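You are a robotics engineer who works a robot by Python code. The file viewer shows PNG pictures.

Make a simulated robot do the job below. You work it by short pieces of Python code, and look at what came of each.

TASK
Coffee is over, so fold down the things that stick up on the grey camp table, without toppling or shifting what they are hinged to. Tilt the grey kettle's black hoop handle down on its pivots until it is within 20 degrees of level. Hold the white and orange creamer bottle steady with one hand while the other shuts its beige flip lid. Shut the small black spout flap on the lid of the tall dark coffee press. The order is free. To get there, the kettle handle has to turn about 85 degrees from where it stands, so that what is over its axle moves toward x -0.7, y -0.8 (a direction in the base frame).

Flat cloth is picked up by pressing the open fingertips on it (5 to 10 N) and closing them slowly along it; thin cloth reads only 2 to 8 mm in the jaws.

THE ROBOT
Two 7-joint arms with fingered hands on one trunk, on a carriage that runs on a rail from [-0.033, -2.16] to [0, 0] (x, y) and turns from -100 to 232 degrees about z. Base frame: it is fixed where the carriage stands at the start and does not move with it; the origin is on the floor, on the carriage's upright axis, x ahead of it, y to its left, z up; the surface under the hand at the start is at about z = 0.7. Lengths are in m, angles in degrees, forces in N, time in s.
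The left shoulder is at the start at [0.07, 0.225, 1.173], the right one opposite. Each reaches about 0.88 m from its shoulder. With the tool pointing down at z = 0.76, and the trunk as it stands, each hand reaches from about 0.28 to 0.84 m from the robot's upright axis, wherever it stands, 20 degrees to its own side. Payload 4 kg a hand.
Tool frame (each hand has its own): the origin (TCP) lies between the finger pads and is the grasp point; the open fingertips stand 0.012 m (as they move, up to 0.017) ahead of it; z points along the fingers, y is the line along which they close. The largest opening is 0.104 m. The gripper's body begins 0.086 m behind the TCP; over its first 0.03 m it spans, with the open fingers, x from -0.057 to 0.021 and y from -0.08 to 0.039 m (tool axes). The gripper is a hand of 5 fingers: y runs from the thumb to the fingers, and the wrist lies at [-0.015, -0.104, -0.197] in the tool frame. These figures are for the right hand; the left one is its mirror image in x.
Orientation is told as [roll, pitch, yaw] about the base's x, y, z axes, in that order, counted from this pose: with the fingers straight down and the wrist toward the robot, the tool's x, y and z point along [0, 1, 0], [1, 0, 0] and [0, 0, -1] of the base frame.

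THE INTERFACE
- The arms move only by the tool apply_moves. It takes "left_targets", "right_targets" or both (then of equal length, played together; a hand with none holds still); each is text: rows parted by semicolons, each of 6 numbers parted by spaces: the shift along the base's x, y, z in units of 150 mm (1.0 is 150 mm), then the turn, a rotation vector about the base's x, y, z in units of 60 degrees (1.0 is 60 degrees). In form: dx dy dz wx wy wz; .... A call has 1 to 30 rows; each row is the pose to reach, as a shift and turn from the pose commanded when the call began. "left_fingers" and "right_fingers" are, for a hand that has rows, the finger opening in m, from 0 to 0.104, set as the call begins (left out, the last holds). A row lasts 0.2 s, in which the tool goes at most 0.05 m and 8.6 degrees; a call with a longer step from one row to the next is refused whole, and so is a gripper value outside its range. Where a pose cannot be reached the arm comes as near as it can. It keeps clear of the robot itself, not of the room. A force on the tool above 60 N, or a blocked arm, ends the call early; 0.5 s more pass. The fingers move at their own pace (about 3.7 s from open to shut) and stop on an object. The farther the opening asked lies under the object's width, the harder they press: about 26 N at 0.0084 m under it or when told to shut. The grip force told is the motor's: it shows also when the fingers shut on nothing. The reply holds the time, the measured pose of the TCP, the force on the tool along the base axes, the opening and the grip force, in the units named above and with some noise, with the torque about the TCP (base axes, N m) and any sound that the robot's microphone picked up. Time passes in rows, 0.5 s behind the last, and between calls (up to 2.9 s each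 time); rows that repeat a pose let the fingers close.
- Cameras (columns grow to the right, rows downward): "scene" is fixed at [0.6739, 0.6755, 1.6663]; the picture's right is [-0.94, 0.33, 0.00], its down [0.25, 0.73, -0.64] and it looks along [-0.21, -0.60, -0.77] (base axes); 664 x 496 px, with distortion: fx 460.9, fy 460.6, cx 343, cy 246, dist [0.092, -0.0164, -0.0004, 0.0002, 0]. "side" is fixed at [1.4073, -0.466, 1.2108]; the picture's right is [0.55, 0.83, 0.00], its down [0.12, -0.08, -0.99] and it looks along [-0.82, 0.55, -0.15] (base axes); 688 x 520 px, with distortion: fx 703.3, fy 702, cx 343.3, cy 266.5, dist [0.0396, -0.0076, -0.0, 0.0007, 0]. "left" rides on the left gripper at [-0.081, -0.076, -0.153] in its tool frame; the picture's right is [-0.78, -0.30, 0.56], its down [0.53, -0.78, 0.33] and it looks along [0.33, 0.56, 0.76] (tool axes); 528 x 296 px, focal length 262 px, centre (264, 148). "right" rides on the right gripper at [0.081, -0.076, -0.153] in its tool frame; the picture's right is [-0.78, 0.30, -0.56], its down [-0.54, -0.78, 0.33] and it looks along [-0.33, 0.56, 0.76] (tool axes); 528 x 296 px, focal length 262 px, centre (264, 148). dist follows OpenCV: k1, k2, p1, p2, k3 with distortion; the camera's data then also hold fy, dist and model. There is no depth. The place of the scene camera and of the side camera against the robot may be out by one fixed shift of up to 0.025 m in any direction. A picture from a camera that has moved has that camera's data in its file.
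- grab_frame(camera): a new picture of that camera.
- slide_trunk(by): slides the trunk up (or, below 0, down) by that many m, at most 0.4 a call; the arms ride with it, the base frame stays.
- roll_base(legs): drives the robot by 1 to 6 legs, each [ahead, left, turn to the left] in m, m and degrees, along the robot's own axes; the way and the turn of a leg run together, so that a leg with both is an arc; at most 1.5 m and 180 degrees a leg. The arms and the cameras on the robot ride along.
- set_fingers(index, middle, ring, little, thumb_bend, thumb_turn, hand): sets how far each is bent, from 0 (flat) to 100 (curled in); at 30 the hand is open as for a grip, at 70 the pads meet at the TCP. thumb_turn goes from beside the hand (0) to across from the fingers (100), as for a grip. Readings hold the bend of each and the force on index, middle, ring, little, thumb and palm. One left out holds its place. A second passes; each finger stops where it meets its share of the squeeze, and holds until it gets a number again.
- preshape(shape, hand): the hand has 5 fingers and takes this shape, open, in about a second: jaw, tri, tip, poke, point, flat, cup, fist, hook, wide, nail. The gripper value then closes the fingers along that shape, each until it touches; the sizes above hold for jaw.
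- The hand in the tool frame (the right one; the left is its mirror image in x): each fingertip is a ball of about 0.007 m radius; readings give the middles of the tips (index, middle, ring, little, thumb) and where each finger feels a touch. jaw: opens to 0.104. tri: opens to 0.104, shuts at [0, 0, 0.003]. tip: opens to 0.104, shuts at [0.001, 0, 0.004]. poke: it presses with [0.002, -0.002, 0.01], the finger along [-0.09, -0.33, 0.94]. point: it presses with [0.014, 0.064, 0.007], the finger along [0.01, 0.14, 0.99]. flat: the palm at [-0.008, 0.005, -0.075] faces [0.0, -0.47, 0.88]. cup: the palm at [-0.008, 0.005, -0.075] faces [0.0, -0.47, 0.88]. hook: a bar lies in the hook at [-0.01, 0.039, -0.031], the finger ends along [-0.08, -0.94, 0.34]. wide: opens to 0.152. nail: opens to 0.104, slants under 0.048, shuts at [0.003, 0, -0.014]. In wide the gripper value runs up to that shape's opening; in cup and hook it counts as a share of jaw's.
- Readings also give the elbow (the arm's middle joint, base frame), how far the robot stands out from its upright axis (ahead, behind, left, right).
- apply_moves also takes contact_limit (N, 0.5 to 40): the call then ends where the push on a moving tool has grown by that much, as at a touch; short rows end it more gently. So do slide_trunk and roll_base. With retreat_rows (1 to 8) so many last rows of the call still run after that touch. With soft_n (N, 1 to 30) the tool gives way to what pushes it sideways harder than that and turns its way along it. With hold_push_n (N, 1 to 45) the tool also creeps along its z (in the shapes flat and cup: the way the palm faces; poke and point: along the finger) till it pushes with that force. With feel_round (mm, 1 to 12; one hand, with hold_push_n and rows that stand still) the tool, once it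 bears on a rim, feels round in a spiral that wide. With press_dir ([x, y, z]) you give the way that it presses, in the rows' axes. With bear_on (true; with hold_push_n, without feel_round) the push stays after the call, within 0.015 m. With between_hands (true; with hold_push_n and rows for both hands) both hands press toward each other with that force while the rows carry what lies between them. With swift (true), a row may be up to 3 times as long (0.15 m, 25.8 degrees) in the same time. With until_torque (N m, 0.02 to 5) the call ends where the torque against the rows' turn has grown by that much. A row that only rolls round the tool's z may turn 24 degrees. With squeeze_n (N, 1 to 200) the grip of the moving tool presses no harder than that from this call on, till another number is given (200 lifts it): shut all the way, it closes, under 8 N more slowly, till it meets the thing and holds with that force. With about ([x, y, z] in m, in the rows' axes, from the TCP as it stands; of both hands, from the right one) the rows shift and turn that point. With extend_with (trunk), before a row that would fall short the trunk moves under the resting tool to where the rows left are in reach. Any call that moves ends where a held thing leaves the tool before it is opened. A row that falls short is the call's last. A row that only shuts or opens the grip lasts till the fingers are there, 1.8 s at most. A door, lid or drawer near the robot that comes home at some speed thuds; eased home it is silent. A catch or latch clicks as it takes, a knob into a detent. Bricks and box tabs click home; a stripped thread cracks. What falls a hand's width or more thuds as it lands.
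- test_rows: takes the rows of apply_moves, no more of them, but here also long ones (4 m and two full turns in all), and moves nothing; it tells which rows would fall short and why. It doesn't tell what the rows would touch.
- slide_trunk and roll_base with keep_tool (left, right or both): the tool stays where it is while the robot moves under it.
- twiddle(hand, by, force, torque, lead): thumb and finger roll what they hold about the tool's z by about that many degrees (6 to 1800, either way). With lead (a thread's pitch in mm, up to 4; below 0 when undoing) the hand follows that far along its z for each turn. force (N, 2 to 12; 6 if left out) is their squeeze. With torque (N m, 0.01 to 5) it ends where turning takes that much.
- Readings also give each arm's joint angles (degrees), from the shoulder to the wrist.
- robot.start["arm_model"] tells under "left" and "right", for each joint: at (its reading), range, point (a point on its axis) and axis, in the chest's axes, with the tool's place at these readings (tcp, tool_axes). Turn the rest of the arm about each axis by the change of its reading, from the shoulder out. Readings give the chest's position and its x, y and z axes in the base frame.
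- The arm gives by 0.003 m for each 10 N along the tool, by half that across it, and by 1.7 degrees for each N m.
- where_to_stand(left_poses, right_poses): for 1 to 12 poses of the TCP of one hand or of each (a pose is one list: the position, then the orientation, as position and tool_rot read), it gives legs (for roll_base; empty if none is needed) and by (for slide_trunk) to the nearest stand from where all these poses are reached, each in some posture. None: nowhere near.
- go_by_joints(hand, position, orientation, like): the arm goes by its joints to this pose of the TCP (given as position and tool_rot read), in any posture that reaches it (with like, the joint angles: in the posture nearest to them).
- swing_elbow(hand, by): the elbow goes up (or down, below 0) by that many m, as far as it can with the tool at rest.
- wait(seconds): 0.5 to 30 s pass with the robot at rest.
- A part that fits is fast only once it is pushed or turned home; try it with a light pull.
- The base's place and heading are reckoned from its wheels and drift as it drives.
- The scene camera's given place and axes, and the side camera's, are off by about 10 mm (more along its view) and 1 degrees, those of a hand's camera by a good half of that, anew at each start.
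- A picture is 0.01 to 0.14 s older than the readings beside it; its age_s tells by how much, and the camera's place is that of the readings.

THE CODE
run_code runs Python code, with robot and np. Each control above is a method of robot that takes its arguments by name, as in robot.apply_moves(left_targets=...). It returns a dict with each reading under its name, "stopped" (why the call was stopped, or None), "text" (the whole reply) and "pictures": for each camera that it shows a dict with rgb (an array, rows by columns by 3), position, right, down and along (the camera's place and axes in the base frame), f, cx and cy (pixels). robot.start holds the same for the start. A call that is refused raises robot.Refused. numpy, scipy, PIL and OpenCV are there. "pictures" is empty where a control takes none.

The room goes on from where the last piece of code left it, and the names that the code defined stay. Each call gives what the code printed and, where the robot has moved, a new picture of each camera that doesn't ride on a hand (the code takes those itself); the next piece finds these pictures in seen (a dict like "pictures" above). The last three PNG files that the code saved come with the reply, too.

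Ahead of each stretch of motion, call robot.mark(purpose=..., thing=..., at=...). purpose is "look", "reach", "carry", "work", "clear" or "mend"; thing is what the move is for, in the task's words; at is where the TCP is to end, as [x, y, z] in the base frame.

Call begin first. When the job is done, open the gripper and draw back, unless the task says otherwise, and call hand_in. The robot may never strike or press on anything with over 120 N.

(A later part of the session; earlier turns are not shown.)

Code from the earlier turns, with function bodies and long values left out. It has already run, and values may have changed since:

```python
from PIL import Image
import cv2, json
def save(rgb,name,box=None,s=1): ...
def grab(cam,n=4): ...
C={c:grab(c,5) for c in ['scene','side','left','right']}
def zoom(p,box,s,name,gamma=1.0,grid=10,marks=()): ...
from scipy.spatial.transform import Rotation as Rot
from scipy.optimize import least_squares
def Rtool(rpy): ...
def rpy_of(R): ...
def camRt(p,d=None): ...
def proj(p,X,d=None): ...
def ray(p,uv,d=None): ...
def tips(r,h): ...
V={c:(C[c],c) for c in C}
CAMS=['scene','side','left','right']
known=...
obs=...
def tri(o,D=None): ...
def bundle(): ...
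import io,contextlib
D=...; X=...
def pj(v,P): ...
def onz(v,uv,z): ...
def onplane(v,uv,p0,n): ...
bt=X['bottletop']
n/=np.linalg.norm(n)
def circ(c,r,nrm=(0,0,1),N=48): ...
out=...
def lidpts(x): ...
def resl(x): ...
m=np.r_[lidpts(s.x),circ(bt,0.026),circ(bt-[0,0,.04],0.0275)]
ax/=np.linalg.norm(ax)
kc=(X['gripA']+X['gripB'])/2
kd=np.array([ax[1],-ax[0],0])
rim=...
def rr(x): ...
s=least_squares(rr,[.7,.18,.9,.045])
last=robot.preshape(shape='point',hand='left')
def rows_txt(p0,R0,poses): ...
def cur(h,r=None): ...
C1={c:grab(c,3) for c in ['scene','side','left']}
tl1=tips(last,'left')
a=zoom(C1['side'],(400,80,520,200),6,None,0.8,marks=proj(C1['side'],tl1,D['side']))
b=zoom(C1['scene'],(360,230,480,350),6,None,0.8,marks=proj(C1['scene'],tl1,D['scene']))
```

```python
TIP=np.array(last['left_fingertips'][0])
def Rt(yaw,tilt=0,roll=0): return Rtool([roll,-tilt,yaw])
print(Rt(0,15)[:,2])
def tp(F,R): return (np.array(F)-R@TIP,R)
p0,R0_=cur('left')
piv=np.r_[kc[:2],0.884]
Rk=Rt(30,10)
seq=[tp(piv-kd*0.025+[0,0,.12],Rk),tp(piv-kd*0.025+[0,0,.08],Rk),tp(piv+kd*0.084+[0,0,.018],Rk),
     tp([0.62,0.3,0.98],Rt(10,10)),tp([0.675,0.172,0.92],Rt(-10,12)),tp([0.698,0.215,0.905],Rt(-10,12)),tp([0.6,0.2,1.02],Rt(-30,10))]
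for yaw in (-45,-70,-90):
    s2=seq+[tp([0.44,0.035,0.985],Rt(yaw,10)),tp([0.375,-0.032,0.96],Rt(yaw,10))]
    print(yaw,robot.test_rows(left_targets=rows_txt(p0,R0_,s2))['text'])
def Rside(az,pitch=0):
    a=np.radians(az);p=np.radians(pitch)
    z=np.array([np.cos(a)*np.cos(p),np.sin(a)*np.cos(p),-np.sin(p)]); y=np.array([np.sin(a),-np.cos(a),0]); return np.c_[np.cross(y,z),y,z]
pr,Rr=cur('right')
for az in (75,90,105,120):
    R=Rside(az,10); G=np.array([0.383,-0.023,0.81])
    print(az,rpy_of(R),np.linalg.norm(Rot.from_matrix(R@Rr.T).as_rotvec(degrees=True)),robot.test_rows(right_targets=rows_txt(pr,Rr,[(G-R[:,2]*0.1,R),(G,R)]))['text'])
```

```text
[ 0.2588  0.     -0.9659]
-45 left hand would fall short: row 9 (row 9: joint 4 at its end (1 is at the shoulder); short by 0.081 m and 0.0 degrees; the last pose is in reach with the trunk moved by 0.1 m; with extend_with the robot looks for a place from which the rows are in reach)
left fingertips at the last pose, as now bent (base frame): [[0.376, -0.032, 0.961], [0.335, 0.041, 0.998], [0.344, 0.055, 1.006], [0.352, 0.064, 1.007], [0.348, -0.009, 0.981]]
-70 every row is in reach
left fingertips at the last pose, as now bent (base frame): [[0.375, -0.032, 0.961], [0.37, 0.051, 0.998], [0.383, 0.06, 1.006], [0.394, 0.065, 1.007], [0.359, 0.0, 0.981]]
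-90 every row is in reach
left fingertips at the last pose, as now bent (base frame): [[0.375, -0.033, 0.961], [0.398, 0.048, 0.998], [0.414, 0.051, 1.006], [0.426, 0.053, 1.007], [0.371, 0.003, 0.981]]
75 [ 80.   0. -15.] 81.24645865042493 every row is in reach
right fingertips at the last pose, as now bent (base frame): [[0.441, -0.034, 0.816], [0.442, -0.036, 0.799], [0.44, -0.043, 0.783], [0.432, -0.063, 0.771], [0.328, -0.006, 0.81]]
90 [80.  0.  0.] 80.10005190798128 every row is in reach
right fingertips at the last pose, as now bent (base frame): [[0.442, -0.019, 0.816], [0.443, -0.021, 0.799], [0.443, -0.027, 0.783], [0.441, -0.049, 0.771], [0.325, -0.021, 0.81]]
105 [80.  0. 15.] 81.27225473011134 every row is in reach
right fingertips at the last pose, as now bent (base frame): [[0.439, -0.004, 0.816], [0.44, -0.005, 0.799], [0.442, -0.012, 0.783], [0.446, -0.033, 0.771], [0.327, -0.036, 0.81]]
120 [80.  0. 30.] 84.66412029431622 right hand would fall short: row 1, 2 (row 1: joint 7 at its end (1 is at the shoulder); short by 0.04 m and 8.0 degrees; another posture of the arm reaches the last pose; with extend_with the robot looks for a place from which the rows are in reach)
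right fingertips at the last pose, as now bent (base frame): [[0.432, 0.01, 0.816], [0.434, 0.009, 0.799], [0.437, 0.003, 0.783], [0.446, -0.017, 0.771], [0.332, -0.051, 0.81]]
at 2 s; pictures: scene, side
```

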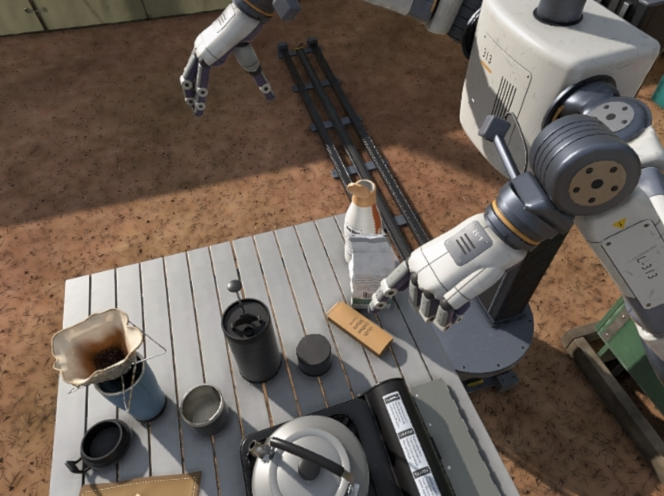

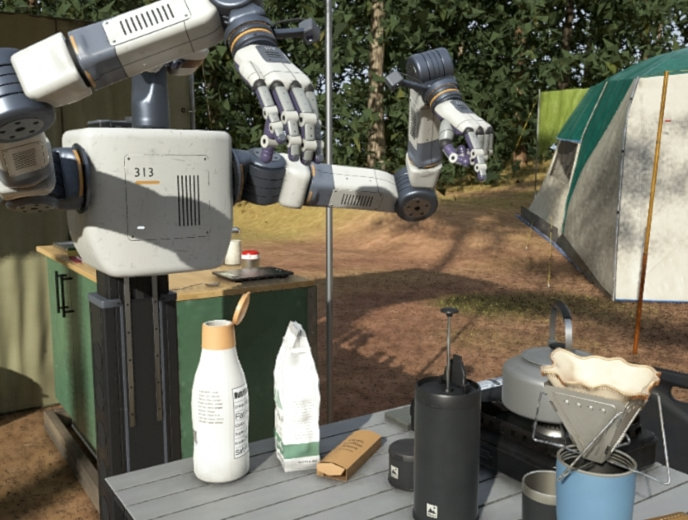

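```python
from scipy.interpolate import PchipInterpolator, CubicSpline
def path(way,off=np.zeros(3),v=0.04,w=7.0,n=None,ease=True):
    # way: list of (point, R); point = TCP + R@off ; returns TCP poses
    R0=way[0][1]
    Y=np.array([np.r_[p,Rot.from_matrix(R@R0.T).as_rotvec()] for p,R in way])
    d=np.r_[0,np.cumsum([max(np.linalg.norm(b[:3]-a[:3])/v,np.degrees(np.linalg.norm(b[3:]-a[3:]))/w,1e-3) for a,b in zip(Y,Y[1:])])]
    f=PchipInterpolator(d,Y)
    N=n or max(2,int(np.ceil(d[-1]*1.3)))
    while True:
        u=np.arange(N+1)/N
        if ease: u=0.45*u+0.55*(3*u*u-2*u**3)
        out=[]
        for y in f(u*d[-1]):
            R=Rot.from_rotvec(y[3:]).as_matrix()@R0; out.append((y[:3]-R@off,R))
        ok=all(np.linalg.norm(b[0]-a[0])<0.048 and np.linalg.norm(Rot.from_matrix(b[1]@a[1].T).as_rotvec(degrees=True))<8.3 for a,b in zip(out,out[1:]))
        if ok: return out[1:]
        if n: raise ValueError('too few rows')
        N+=1
def show(r,hs=('left',)):
    print('t',r['time'],'stopped',r['stopped'])
    for h in hs:
        print(h,'pos',r[h+'_position'],'rot',r[h+'_tool_rot'],'F',r[h+'_contact_force'],'M',r[h+'_moment'],'ff',r[h+'_finger forces'],'tip',tips(r,h)[0],'bend',r[h+'_bend'],'q',r[h+'_joint angles'],'elbow',r[h+'_elbow'])
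    std=set(robot.start.keys())
    for k in r:
        if k not in std: print('  ',k,r[k])
def move(left=None,right=None,**kw):
    global last
    a={}
    if left is not None: a['left_targets']=rows_txt(*cur('left'),left)
    if right is not None: a['right_targets']=rows_txt(*cur('right'),right)
    last=robot.apply_moves(**a,**kw)
    show(last,[h for h,x in(('left',left),('right',right)) if x is not None])
    return last
def Fnow():
    p,R=cur('left'); return (p+R@TIP,R)
Rk=Rt(30,0)
F1=piv-kd*0.025+[0,0,.083]
P=path([Fnow(),(piv-kd*0.012+[0,0,.135],Rt(27,0)),(F1,Rk)],TIP)
for p,R in P: print(p+R@TIP)
robot.mark(purpose='reach',thing="the grey kettle's black hoop handle",at=P[-1][0].tolist())
r=move(left=P)
print(F1)
C2={c:grab(c,3) for c in ['scene','side','left']}
t2=tips(last,'left')
a=zoom(C2['side'],(500,250,620,370),6,None,0.8,marks=proj(C2['side'],t2,D['side']))
b=zoom(C2['scene'],(240,376,360,496),6,None,0.8,marks=proj(C2['scene'],t2,D['scene']))
Image.fromarray(np.hstack([a,b])).save('a.png')
zoom(C2['left'],(130,0,460,296),4,'b.png',0.8,grid=20,marks=proj(C2['left'],np.r_[t2[:1],[X[k] for k in('gripA','gripB','pivA','pivB','kknob')]],D['left']))
```

```text
[0.5511 0.4068 1.1668]
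[0.5747 0.4189 1.1505]
[0.6004 0.4324 1.1285]
[0.6245 0.4459 1.1017]
[0.6445 0.458  1.0718]
[0.659  0.4682 1.0413]
[0.6677 0.4762 1.0127]
[0.6727 0.4814 0.9862]
[0.6747 0.4844 0.967 ]
t 4.0 stopped None
left pos [0.6116, 0.4673, 0.9674] rot [-0.1, 0.1, 29.8] F [-0.2, -0.1, 0.5] M [-0.01, 0.0, 0.01] ff [0.1, 0.1, 0.1, 0.1, 0.0, 0.0] tip [0.6722 0.4861 0.9668] bend [29.0, 100.0, 100.0, 100.0, 98.0, 87.0] q [48.4, 58.3, -32.0, 91.8, 42.0, -84.5, 45.2] elbow [0.2225, 0.5089, 1.0611]
   left joints allow a turn about the tool's z of [120.0, -120.0]
[0.6747 0.4844 0.967 ]
at 4 s; pictures: scene, side, a.png, b.png
```

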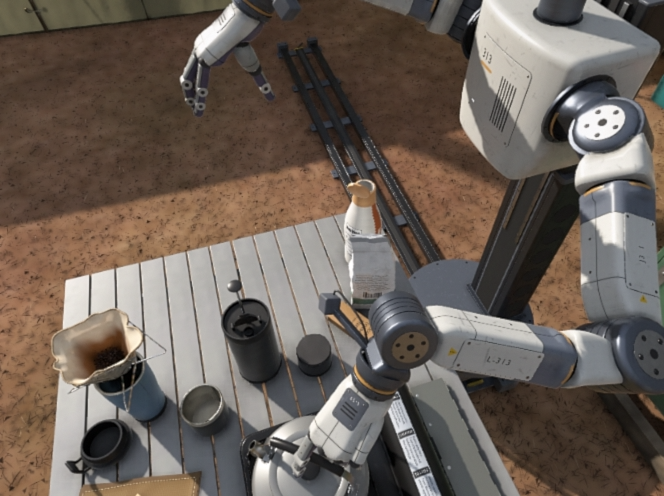

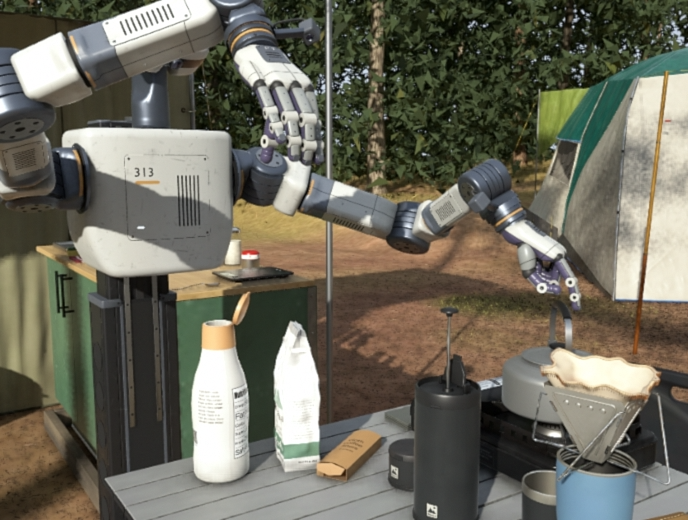

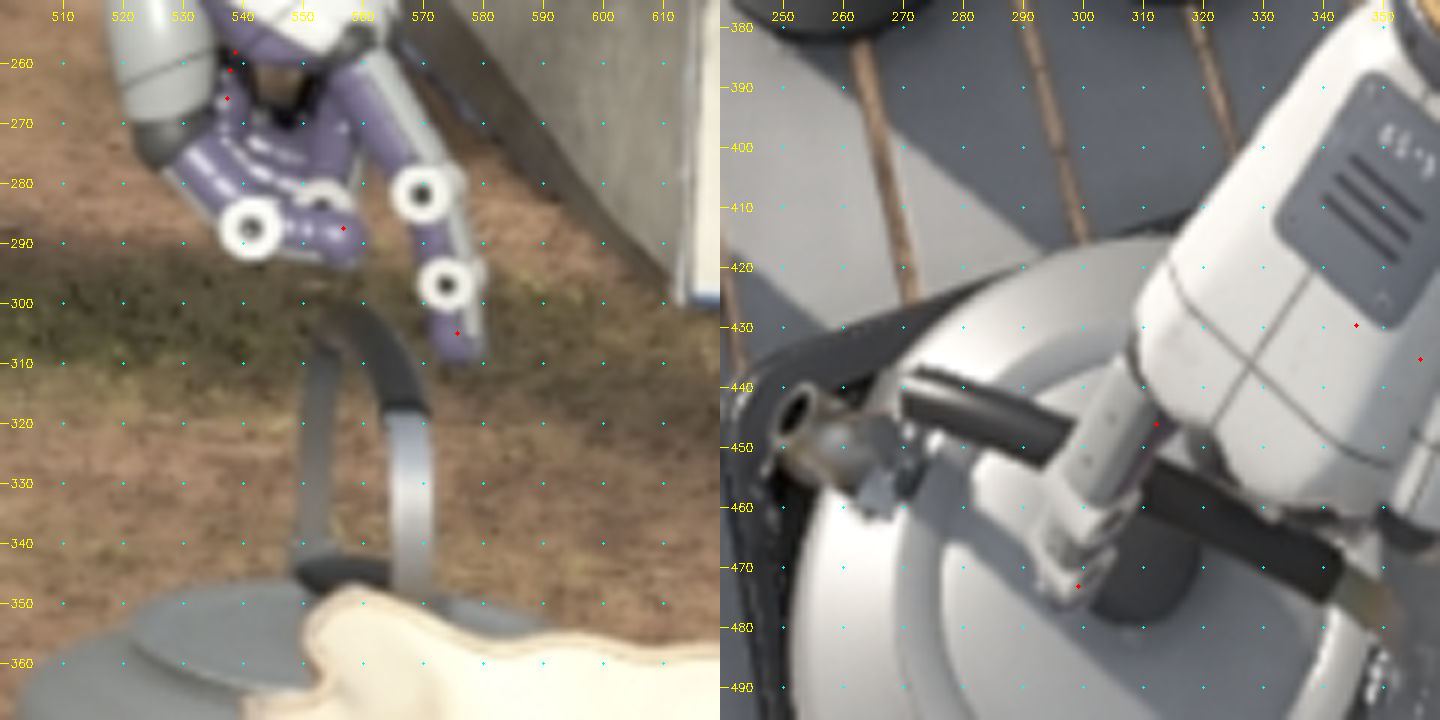

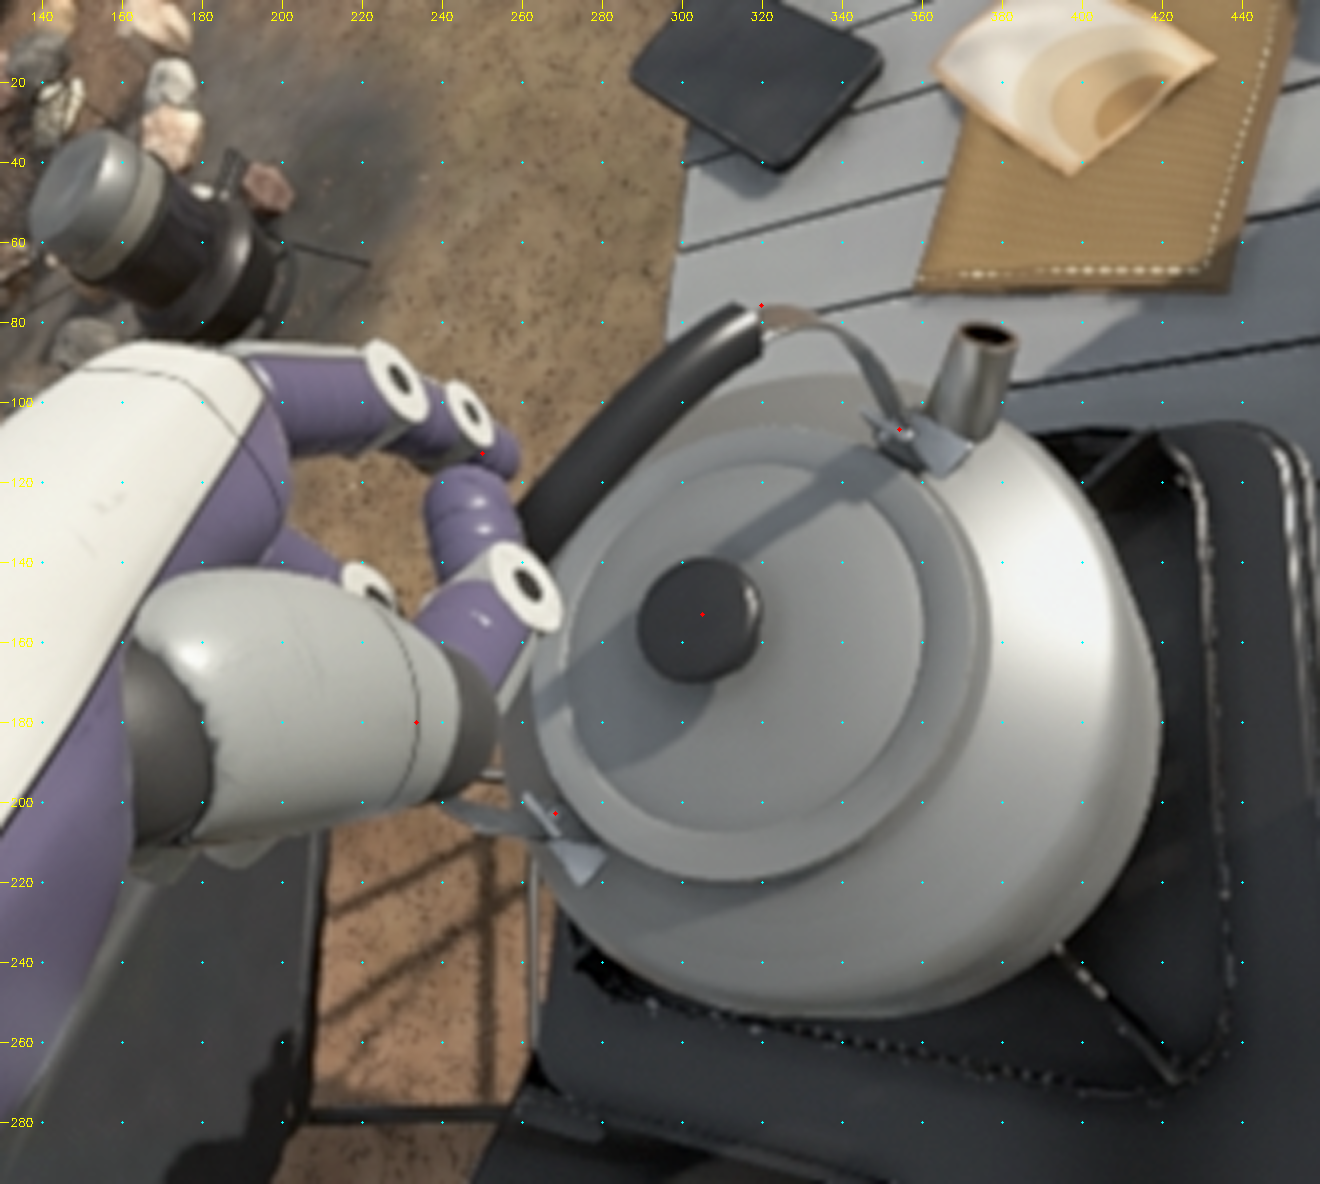

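```python
print(last['left_fingertips']); TIP=np.array(last['left_fingertips'][0])
V['left2']=(C2['left'],'left')
obs['gripA']['left2']=(316.5,81.5); obs['kknob']['left2']=(304.5,154.5); obs['mat']['left2']=(436.5,72.5); obs['pivA']['left2']=(355.5,108); obs['pivB']['left2']=(266,205)
known+=[('side',t2[0],(575.5,305.5),1.0),('scene',t2[0],(297.5,473.5),1.5),('side',tl1[0],(481,176.5),1.0)]
obs['pivB']['side']=(551.5,343.5)
D,X=bundle()
a=zoom(C2['left'],(330,70,390,130),10,None,0.8,marks=pj('left2',X['pivA']))
b=zoom(C2['left'],(235,175,295,235),10,None,0.8,marks=pj('left2',X['pivB']))
Image.fromarray(np.hstack([a,b])).save('a.png')
```

```text
[[-0.0138, 0.0619, 0.0005], [0.0093, -0.007, -0.0571], [0.0254, -0.0094, -0.0632], [0.0369, -0.0103, -0.067], [-0.0171, 0.0309, -0.0269]]
scene [ 0.0038 -0.0028  0.0234] [-0.4121 -0.2367  0.1053]
side [-0.0071  0.007  -0.0014] [-0.1789  0.3385  0.116 ]
left [ 0.003   0.0041 -0.0064] [-1.1925  0.1732  0.1048]
right [-0.0021 -0.      0.0027] [-0.2125 -0.5183  0.5594]
knob [0.6973 0.1809 0.9997] sd [0.001  0.0009 0.0012] {'scene': [0.1, 0.3], 'side': [-0.2, -0.1], 'right': [0.1, -0.1]}
rodbase [0.6978 0.181  0.8856] sd [0.0014 0.0012 0.0016] {'side': [0.7, -0.5], 'right': [0.7, 0.1], 'left': [0.5, 1.2]}
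spout [0.6963 0.2099 0.8933] sd [0.0013 0.0011 0.002 ] {'scene': [-0.1, 0.1], 'left': [-0.1, -0.2], 'right': [-0.1, 0.2]}
cup [0.8146 0.2611 0.7708] sd [0.0019 0.0015 0.0031] {'scene': [0.1, -0.4], 'left': [-1.2, 0.6], 'right': [0.5, 0.1]}
tin [0.5812 0.2124 0.7488] sd [0.0017 0.0019 0.0043] {'scene': [0.0, 0.0], 'left': [0.0, -0.0]}
mat [0.8438 0.3533 0.6994] sd [0.0021 0.0012 0.0033] {'scene': [-0.3, 0.1], 'right': [-0.4, 0.2], 'left': [0.5, -0.3], 'left2': [0.0, -0.0]}
tabcorner [ 1.0957 -0.2009  0.6939] sd [0.0052 0.0056 0.0075] {'scene': [0.1, 0.1], 'right': [0.1, -0.1]}
boxA [0.4451 0.2555 0.7153] sd [0.0016 0.0014 0.0022] {'scene': [0.3, 0.5], 'left': [-0.1, -0.4], 'side': [-0.4, -0.1]}
boxB [0.5229 0.127  0.716 ] sd [0.0016 0.0013 0.0021] {'scene': [-0.1, -0.1], 'left': [-0.1, -0.1], 'side': [-0.3, 0.1], 'right': [-0.3, -0.1]}
boxC [0.4802 0.1009 0.7179] sd [0.0018 0.0014 0.0023] {'scene': [-0.4, 0.2], 'side': [-0.3, -0.0], 'right': [-0.2, -0.1]}
kknob [0.6557 0.4669 0.8979] sd [0.0009 0.0011 0.0015] {'scene': [-0.2, -1.1], 'left': [-0.3, -0.0], 'side': [0.6, 0.6], 'left2': [-0.4, 0.3]}
gripA [0.6969 0.4317 0.9563] sd [0.001  0.0009 0.0012] {'scene': [0.3, 0.5], 'left': [-0.7, 0.9], 'side': [-0.9, 0.0], 'left2': [0.3, -0.6]}
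gripB [0.6151 0.5023 0.9564] sd [0.0012 0.0012 0.0023] {'scene': [-0.3, -0.1], 'left': [-0.1, 0.5]}
bottletop [ 0.3821 -0.0232  0.9479] sd [0.0021 0.0017 0.0018] {'scene': [0.0, -0.1], 'side': [0.0, 0.0]}
lidtip [0.4232 0.0103 0.9993] sd [0.0059 0.0048 0.0045] {'scene': [0.1, -0.4], 'side': [0.2, 0.2]}
postA [0.7221 0.1915 0.8989] sd [0.0013 0.0011 0.0014] {'scene': [0.1, 0.6], 'left': [2.4, -0.9], 'right': [-0.5, -0.1], 'side': [0.4, 0.1]}
postB [0.672  0.1929 0.9012] sd [0.0013 0.0011 0.0019] {'scene': [0.3, 0.1], 'left': [-0.1, -0.1], 'right': [0.1, -0.0]}
flaptip [0.6979 0.1974 0.933 ] sd [0.0012 0.001  0.0014] {'side': [-0.1, -0.1], 'right': [0.1, -0.2], 'left': [0.1, 0.2]}
pivA [0.7071 0.4235 0.881 ] sd [0.0037 0.0025 0.0069] {'scene': [-1.5, -0.6], 'left': [0.7, 0.1], 'left2': [-0.7, 0.7]}
pivB [0.606  0.5113 0.886 ] sd [0.0024 0.0028 0.0043] {'scene': [0.9, 0.9], 'left': [0.3, -0.0], 'left2': [1.3, -0.2], 'side': [0.5, -1.6]}
[('side', [-2.4, 0.6]), ('side', [-0.9, -0.1]), ('side', [0.1, -0.3]), ('side', [0.4, 0.9]), ('side', [1.2, 0.5]), ('side', [0.5, -0.0]), ('side', [0.2, 0.1]), ('side', [-0.3, -0.7]), ('side', [1.1, 0.2]), ('scene', [0.4, -0.7]), ('scene', [-0.8, -0.7]), ('scene', [0.9, 0.5]), ('scene', [-0.1, -0.5]), ('left', [0.3, 0.6]), ('left', [-0.5, 0.4]), ('left', [0.3, 0.9]), ('left', [-0.8, -4.2]), ('right', [-0.9, 1.0]), ('right', [0.3, -0.6]), ('right', [-0.2, 0.5]), ('right', [0.9, -0.7]), ('side', [0.7, -0.5]), ('scene', [0.1, -0.7]), ('side', [-0.4, -0.0])]
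at 4 s; pictures: a.png
```

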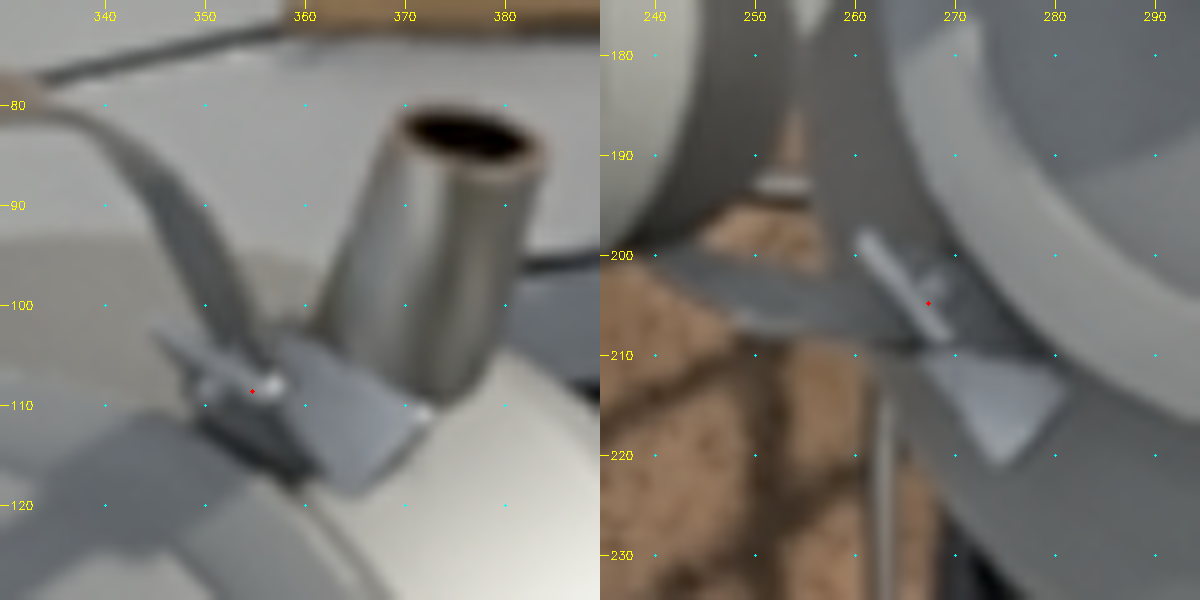

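```python
piv=np.array([0.656,0.467,0.884]); Z=np.array([0,0,1.])
def kpt(th,R=0.0815,g=0.0133):
    t=np.radians(th); return piv+R*(np.cos(t)*Z+np.sin(t)*kd)-g*(np.cos(t)*kd-np.sin(t)*Z)
def kR(th): return Rt(30-th*0.12,th*0.1)
P=[tp(kpt(0,g=0.019),kR(0))]+[tp(kpt(th),kR(th)) for th in np.arange(0,36,5)]
robot.mark(purpose='work',thing="the grey kettle's black hoop handle",at=tp(kpt(86),kR(86))[0].tolist())
r=move(left=P,contact_limit=4)
def kview():
    global C3
    C3={c:grab(c,3) for c in ['scene','side','left']}
    t2=tips(last,'left')
    a=zoom(C3['side'],(480,270,600,390),6,None,0.8,marks=proj(C3['side'],np.r_[t2[:1],[X['kknob']]],D['side']))
    b=zoom(C3['scene'],(240,376,380,496),6,None,0.8,marks=proj(C3['scene'],np.r_[t2[:1],[X['kknob']]],D['scene']))
    Image.fromarray(np.hstack([a,b])).save('a.png')
    zoom(C3['left'],(130,0,460,296),4,'b.png',0.8,grid=20,marks=proj(C3['left'],np.r_[t2[:1],[X[k] for k in('pivA','pivB','kknob')]],D['left']))
kview()
```

```text
t 6.9 stopped None
left pos [0.5717, 0.4242, 0.9545] rot [0.0, -3.4, 25.9] F [-0.4, 0.7, -0.1] M [0.01, -0.03, 0.02] ff [0.3, 0.0, 0.0, 0.0, 0.0, 0.0] tip [0.6333 0.4388 0.9577] bend [29.0, 100.0, 100.0, 100.0, 98.0, 87.0] q [38.8, 63.8, -30.4, 107.5, 40.6, -82.3, 53.5] elbow [0.1825, 0.5278, 1.0602]
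   left_touch [[-0.0157, 0.0581, 0.0038], None, None, None, None]
   left joints allow a turn about the tool's z of [200.0, -130.0]
at 7 s; pictures: scene, side, a.png, b.png
```

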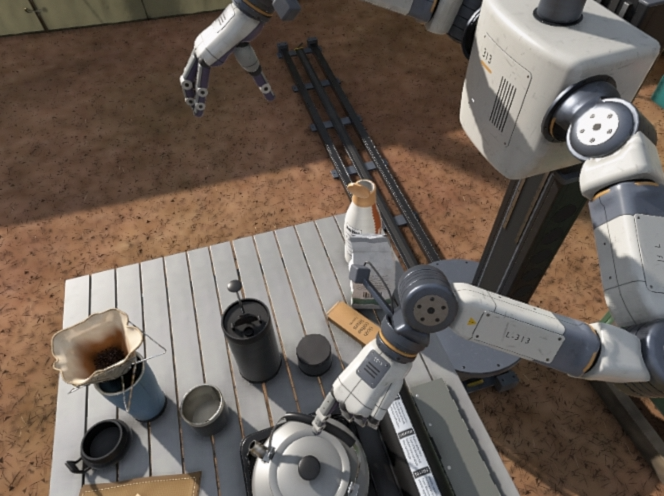

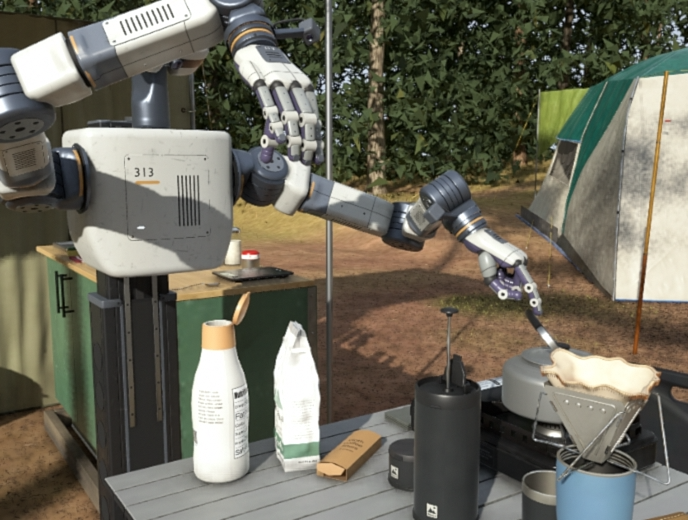

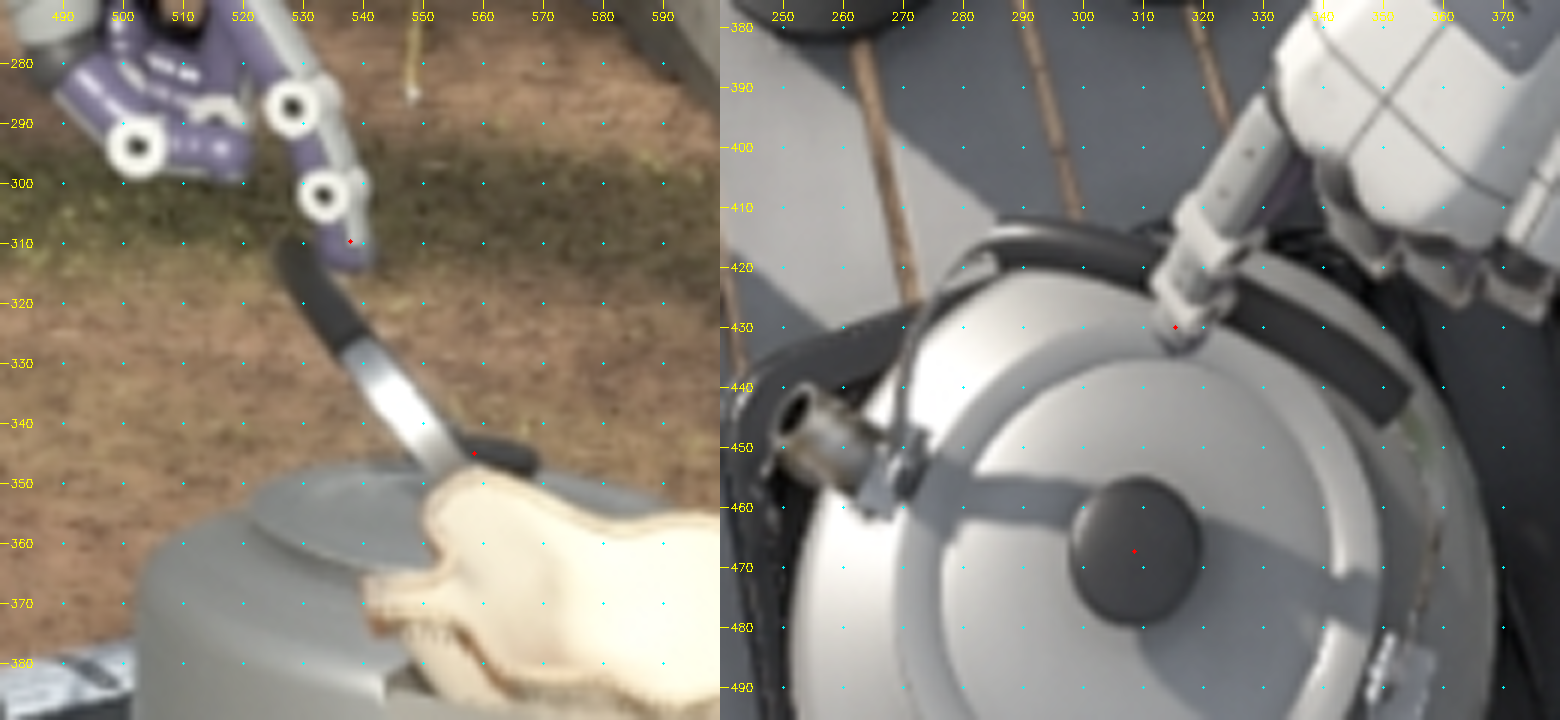

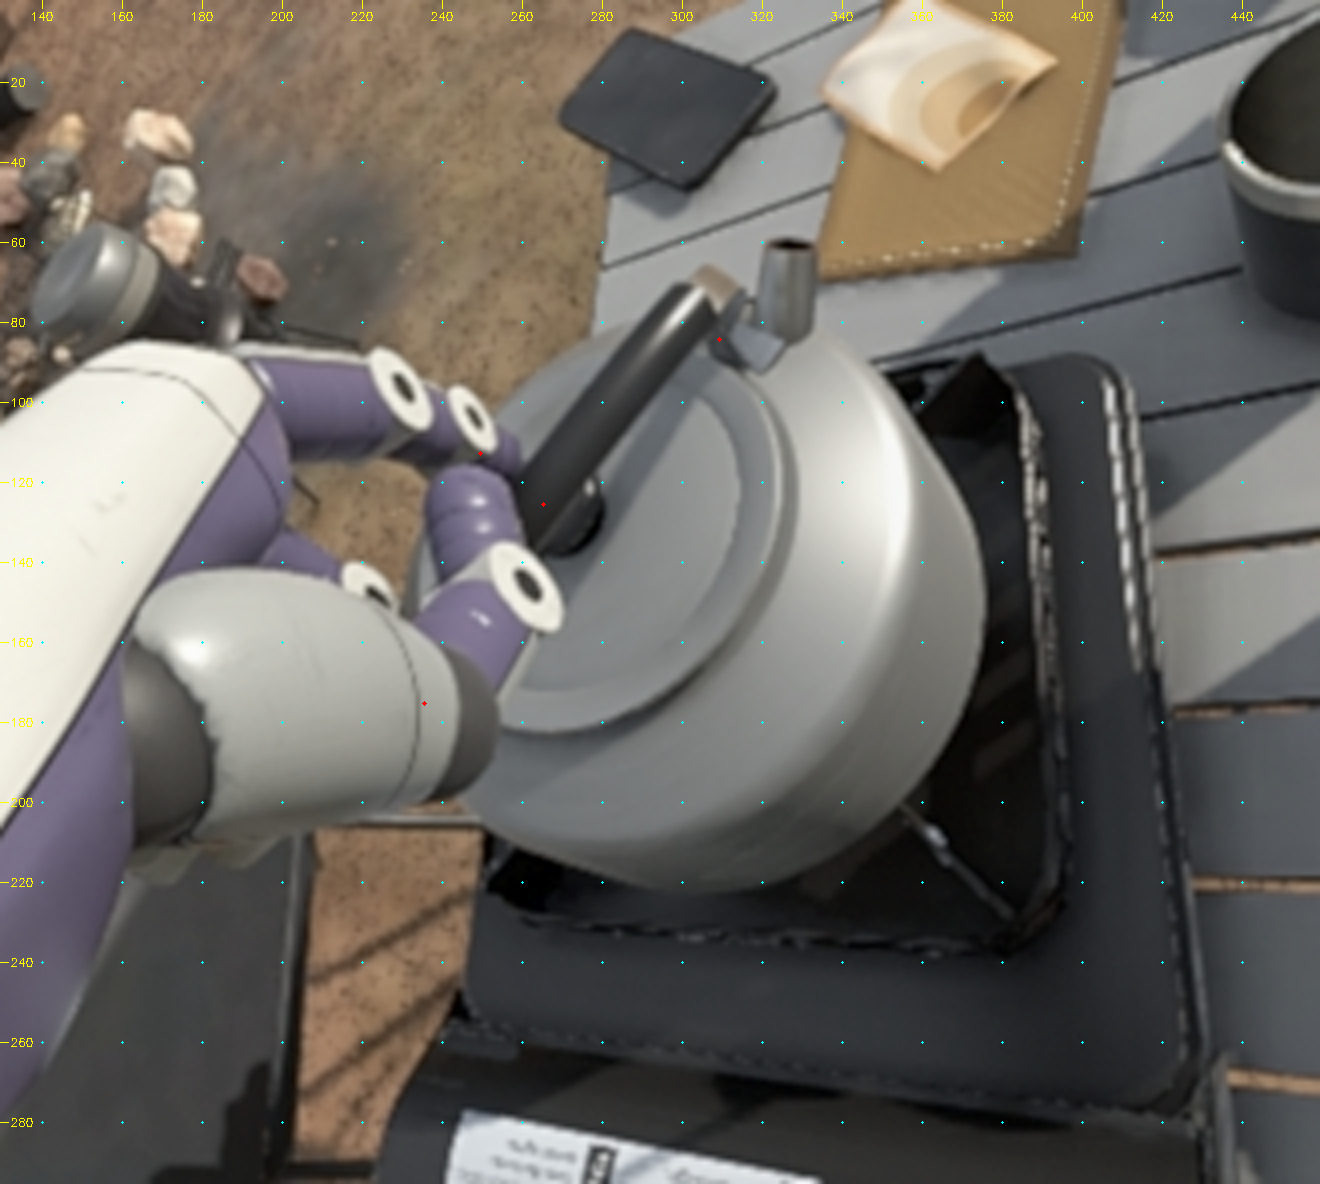

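```python
P=[tp(kpt(th),kR(th)) for th in list(np.arange(40,81,5))+[83,85]]
r=move(left=P,contact_limit=3)
kview()
```

```text
t 10.4 stopped None
left pos [0.5411, 0.3972, 0.8947] rot [0.2, -8.6, 19.7] F [0.3, 0.4, 0.4] M [0.0, -0.01, 0.01] ff [0.2, 0.1, 0.0, 0.0, 0.1, 0.0] tip [0.6035 0.4049 0.9034] bend [29.0, 100.0, 100.0, 100.0, 98.0, 87.0] q [24.5, 68.6, -31.3, 116.4, 31.2, -69.4, 61.4] elbow [0.1388, 0.5383, 1.0625]
   left joints allow a turn about the tool's z of [220.0, -60.0]
at 10 s; pictures: scene, side, a.png, b.png
```

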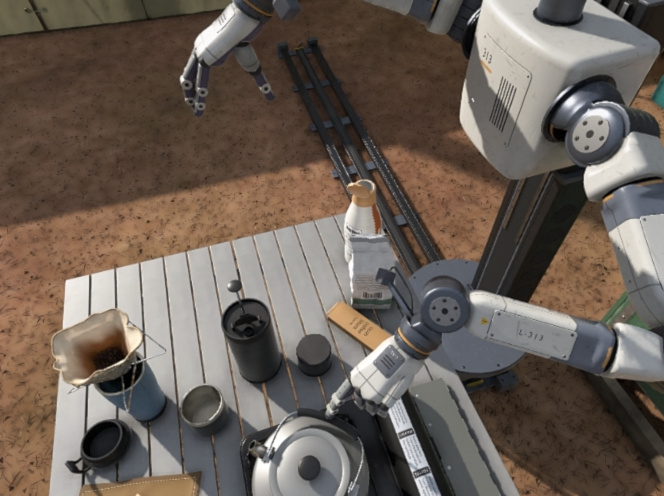

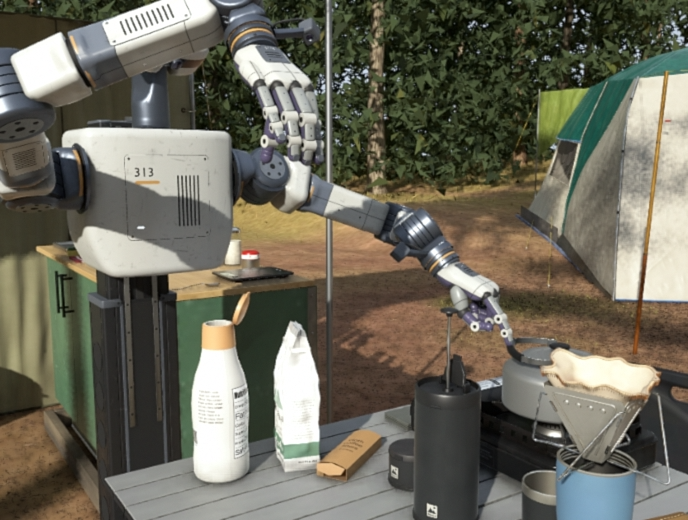

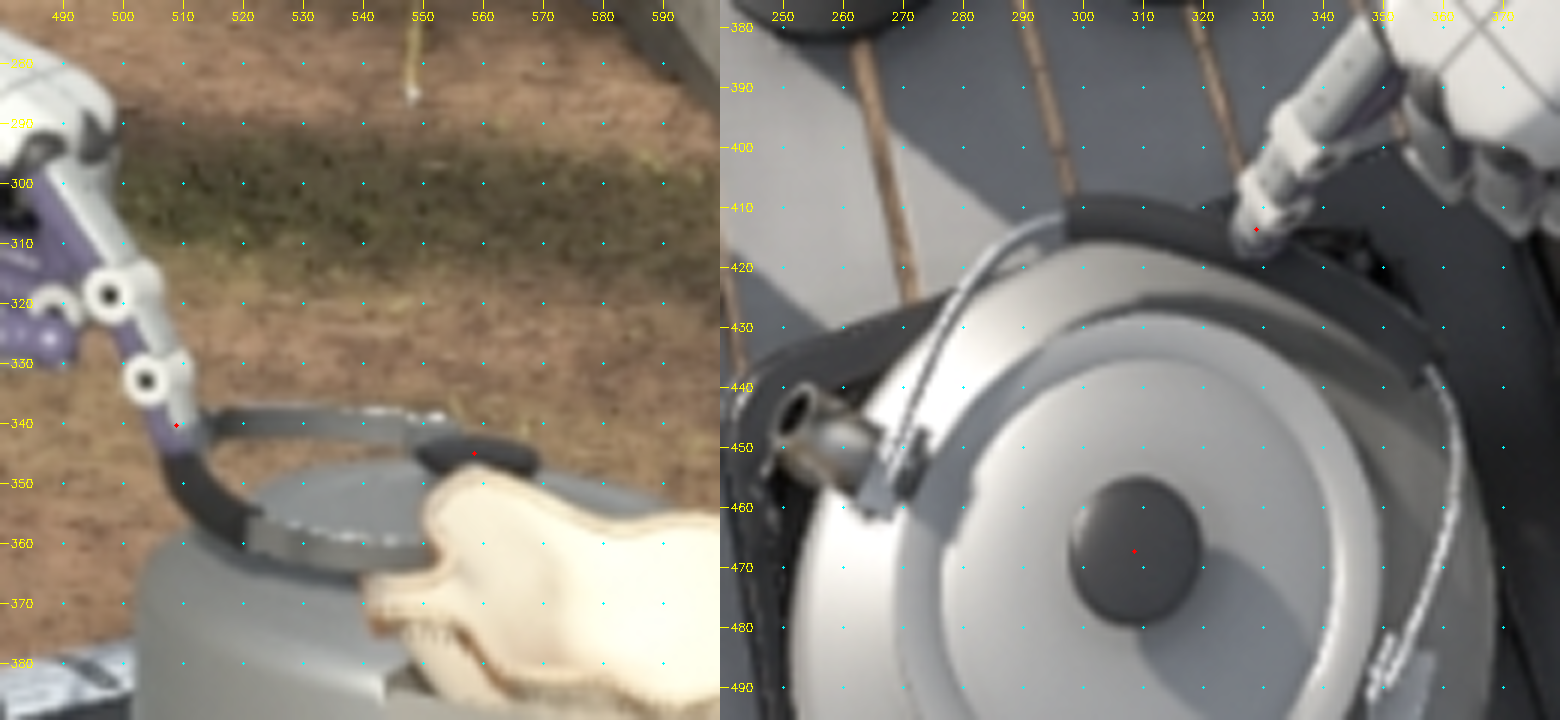

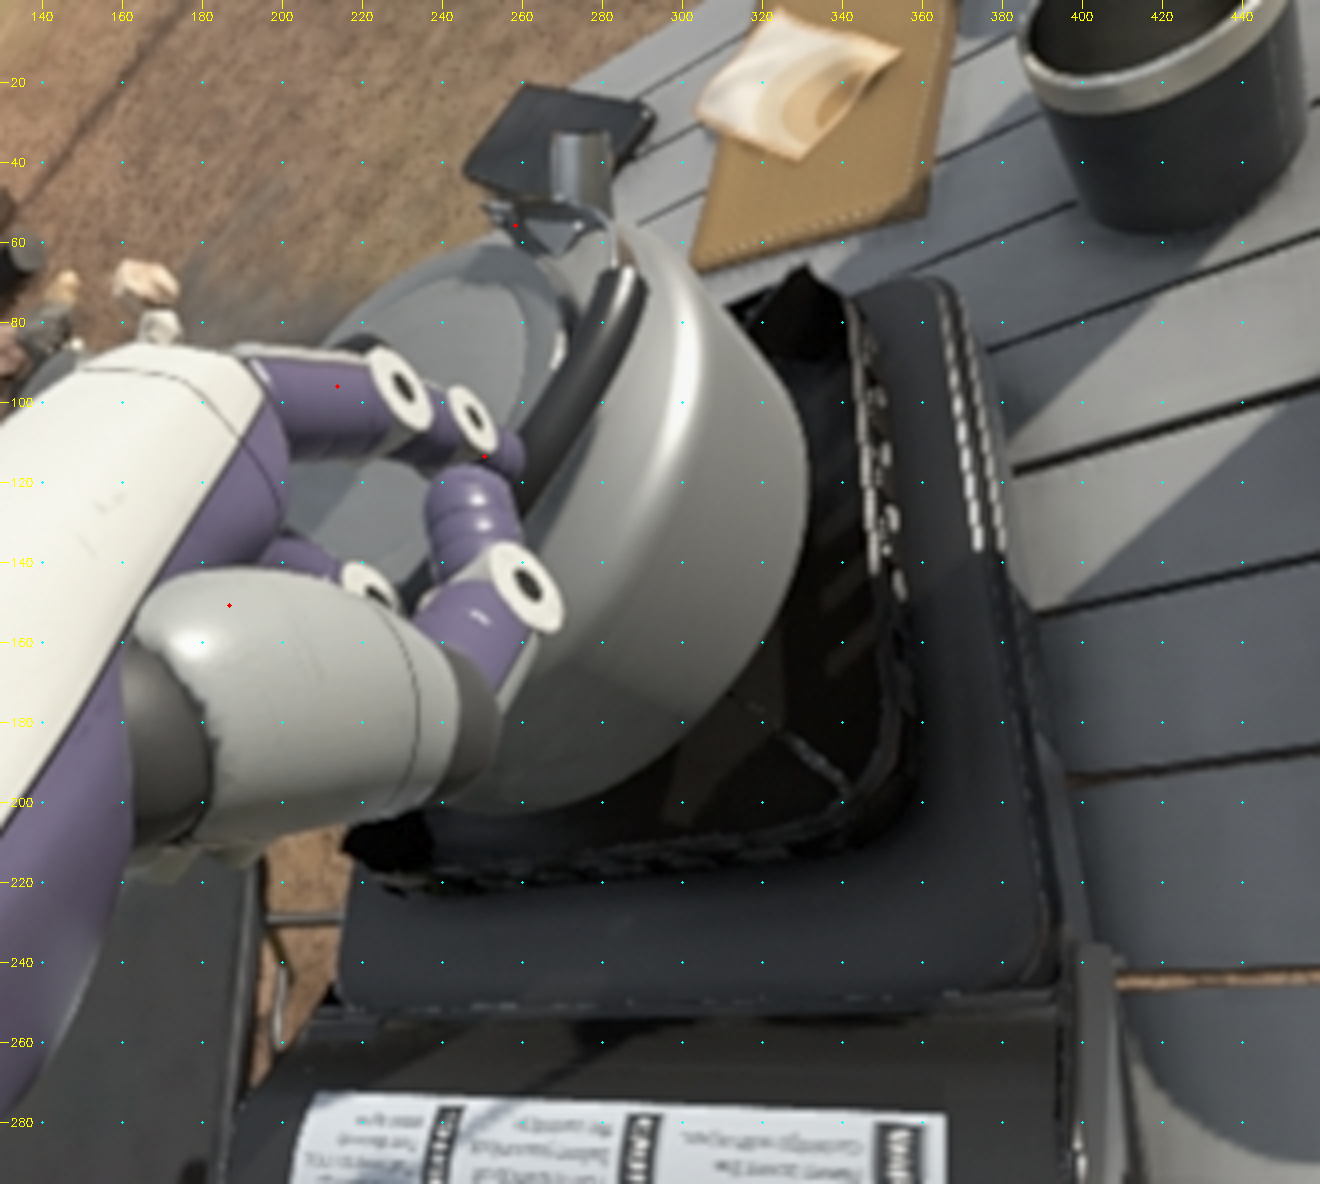

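```python
V['left3']=(C3['left'],'left')
g=tri({'scene':(297.5,412),'side':(521,358),'left3':(285.5,68)},D); print('grip end',g,'deg over level',np.degrees(np.arctan2(g[2]-piv[2],(g-piv)@kd)))
Rp=Rt(-10,12)
P=path([Fnow(),([0.604,0.395,0.935],Rt(18,9)),([0.63,0.27,0.965],Rt(2,11)),([0.667,0.179,0.932],Rp)],TIP)
for p,R in P: print(p+R@TIP)
robot.mark(purpose='reach',thing="the small black spout flap on the coffee press",at=P[-1][0].tolist())
r=move(left=P)
def pview(extra=()):
    global C4
    C4={c:grab(c,4) for c in CAMS}
    pts=np.r_[tips(last,'left')[:1],[X[k] for k in('knob','rodbase','spout','postA','postB','flaptip')]]
    m={c:proj(C4[c],pts,D[c]) for c in CAMS}
    a=zoom(C4['side'],(405,295,495,405),7,None,0.6,marks=m['side'])
    b=zoom(C4['scene'],(215,270,292,347),10,None,0.6,marks=m['scene'])
    Image.fromarray(np.hstack([a,b])).save('a.png')
    zoom(C4['left'],(200,0,360,170),7,'b.png',0.6,marks=m['left'])
    zoom(C4['right'],(10,75,110,175),9,'c.png',0.6,marks=m['right'])
pview()
```

```text
grip end [0.6519 0.3799 0.8898] deg over level 4.818787711588708
[0.6037 0.4004 0.924 ]
[0.6046 0.3887 0.94  ]
[0.609  0.3619 0.9514]
[0.6171 0.3224 0.9603]
[0.627  0.281  0.9647]
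[0.6373 0.2472 0.9627]
[0.6487 0.218  0.9535]
[0.6593 0.1947 0.9417]
[0.667 0.179 0.932]
t 12.7 stopped None
left pos [0.6085, 0.2026, 0.9217] rot [-0.1, -11.9, -10.0] F [0.7, 0.1, 0.0] M [0.0, 0.0, 0.01] ff [0.0, 0.0, 0.0, 0.0, 0.0, 0.0] tip [0.6658 0.1785 0.934 ] bend [29.0, 100.0, 100.0, 100.0, 98.0, 87.0] q [42.6, 45.2, -42.6, 110.5, 33.5, -68.8, 38.0] elbow [0.2495, 0.4586, 0.9997]
   left joints allow a turn about the tool's z of [200.0, -70.0]
at 13 s; pictures: scene, side, a.png, b.png, c.png
```

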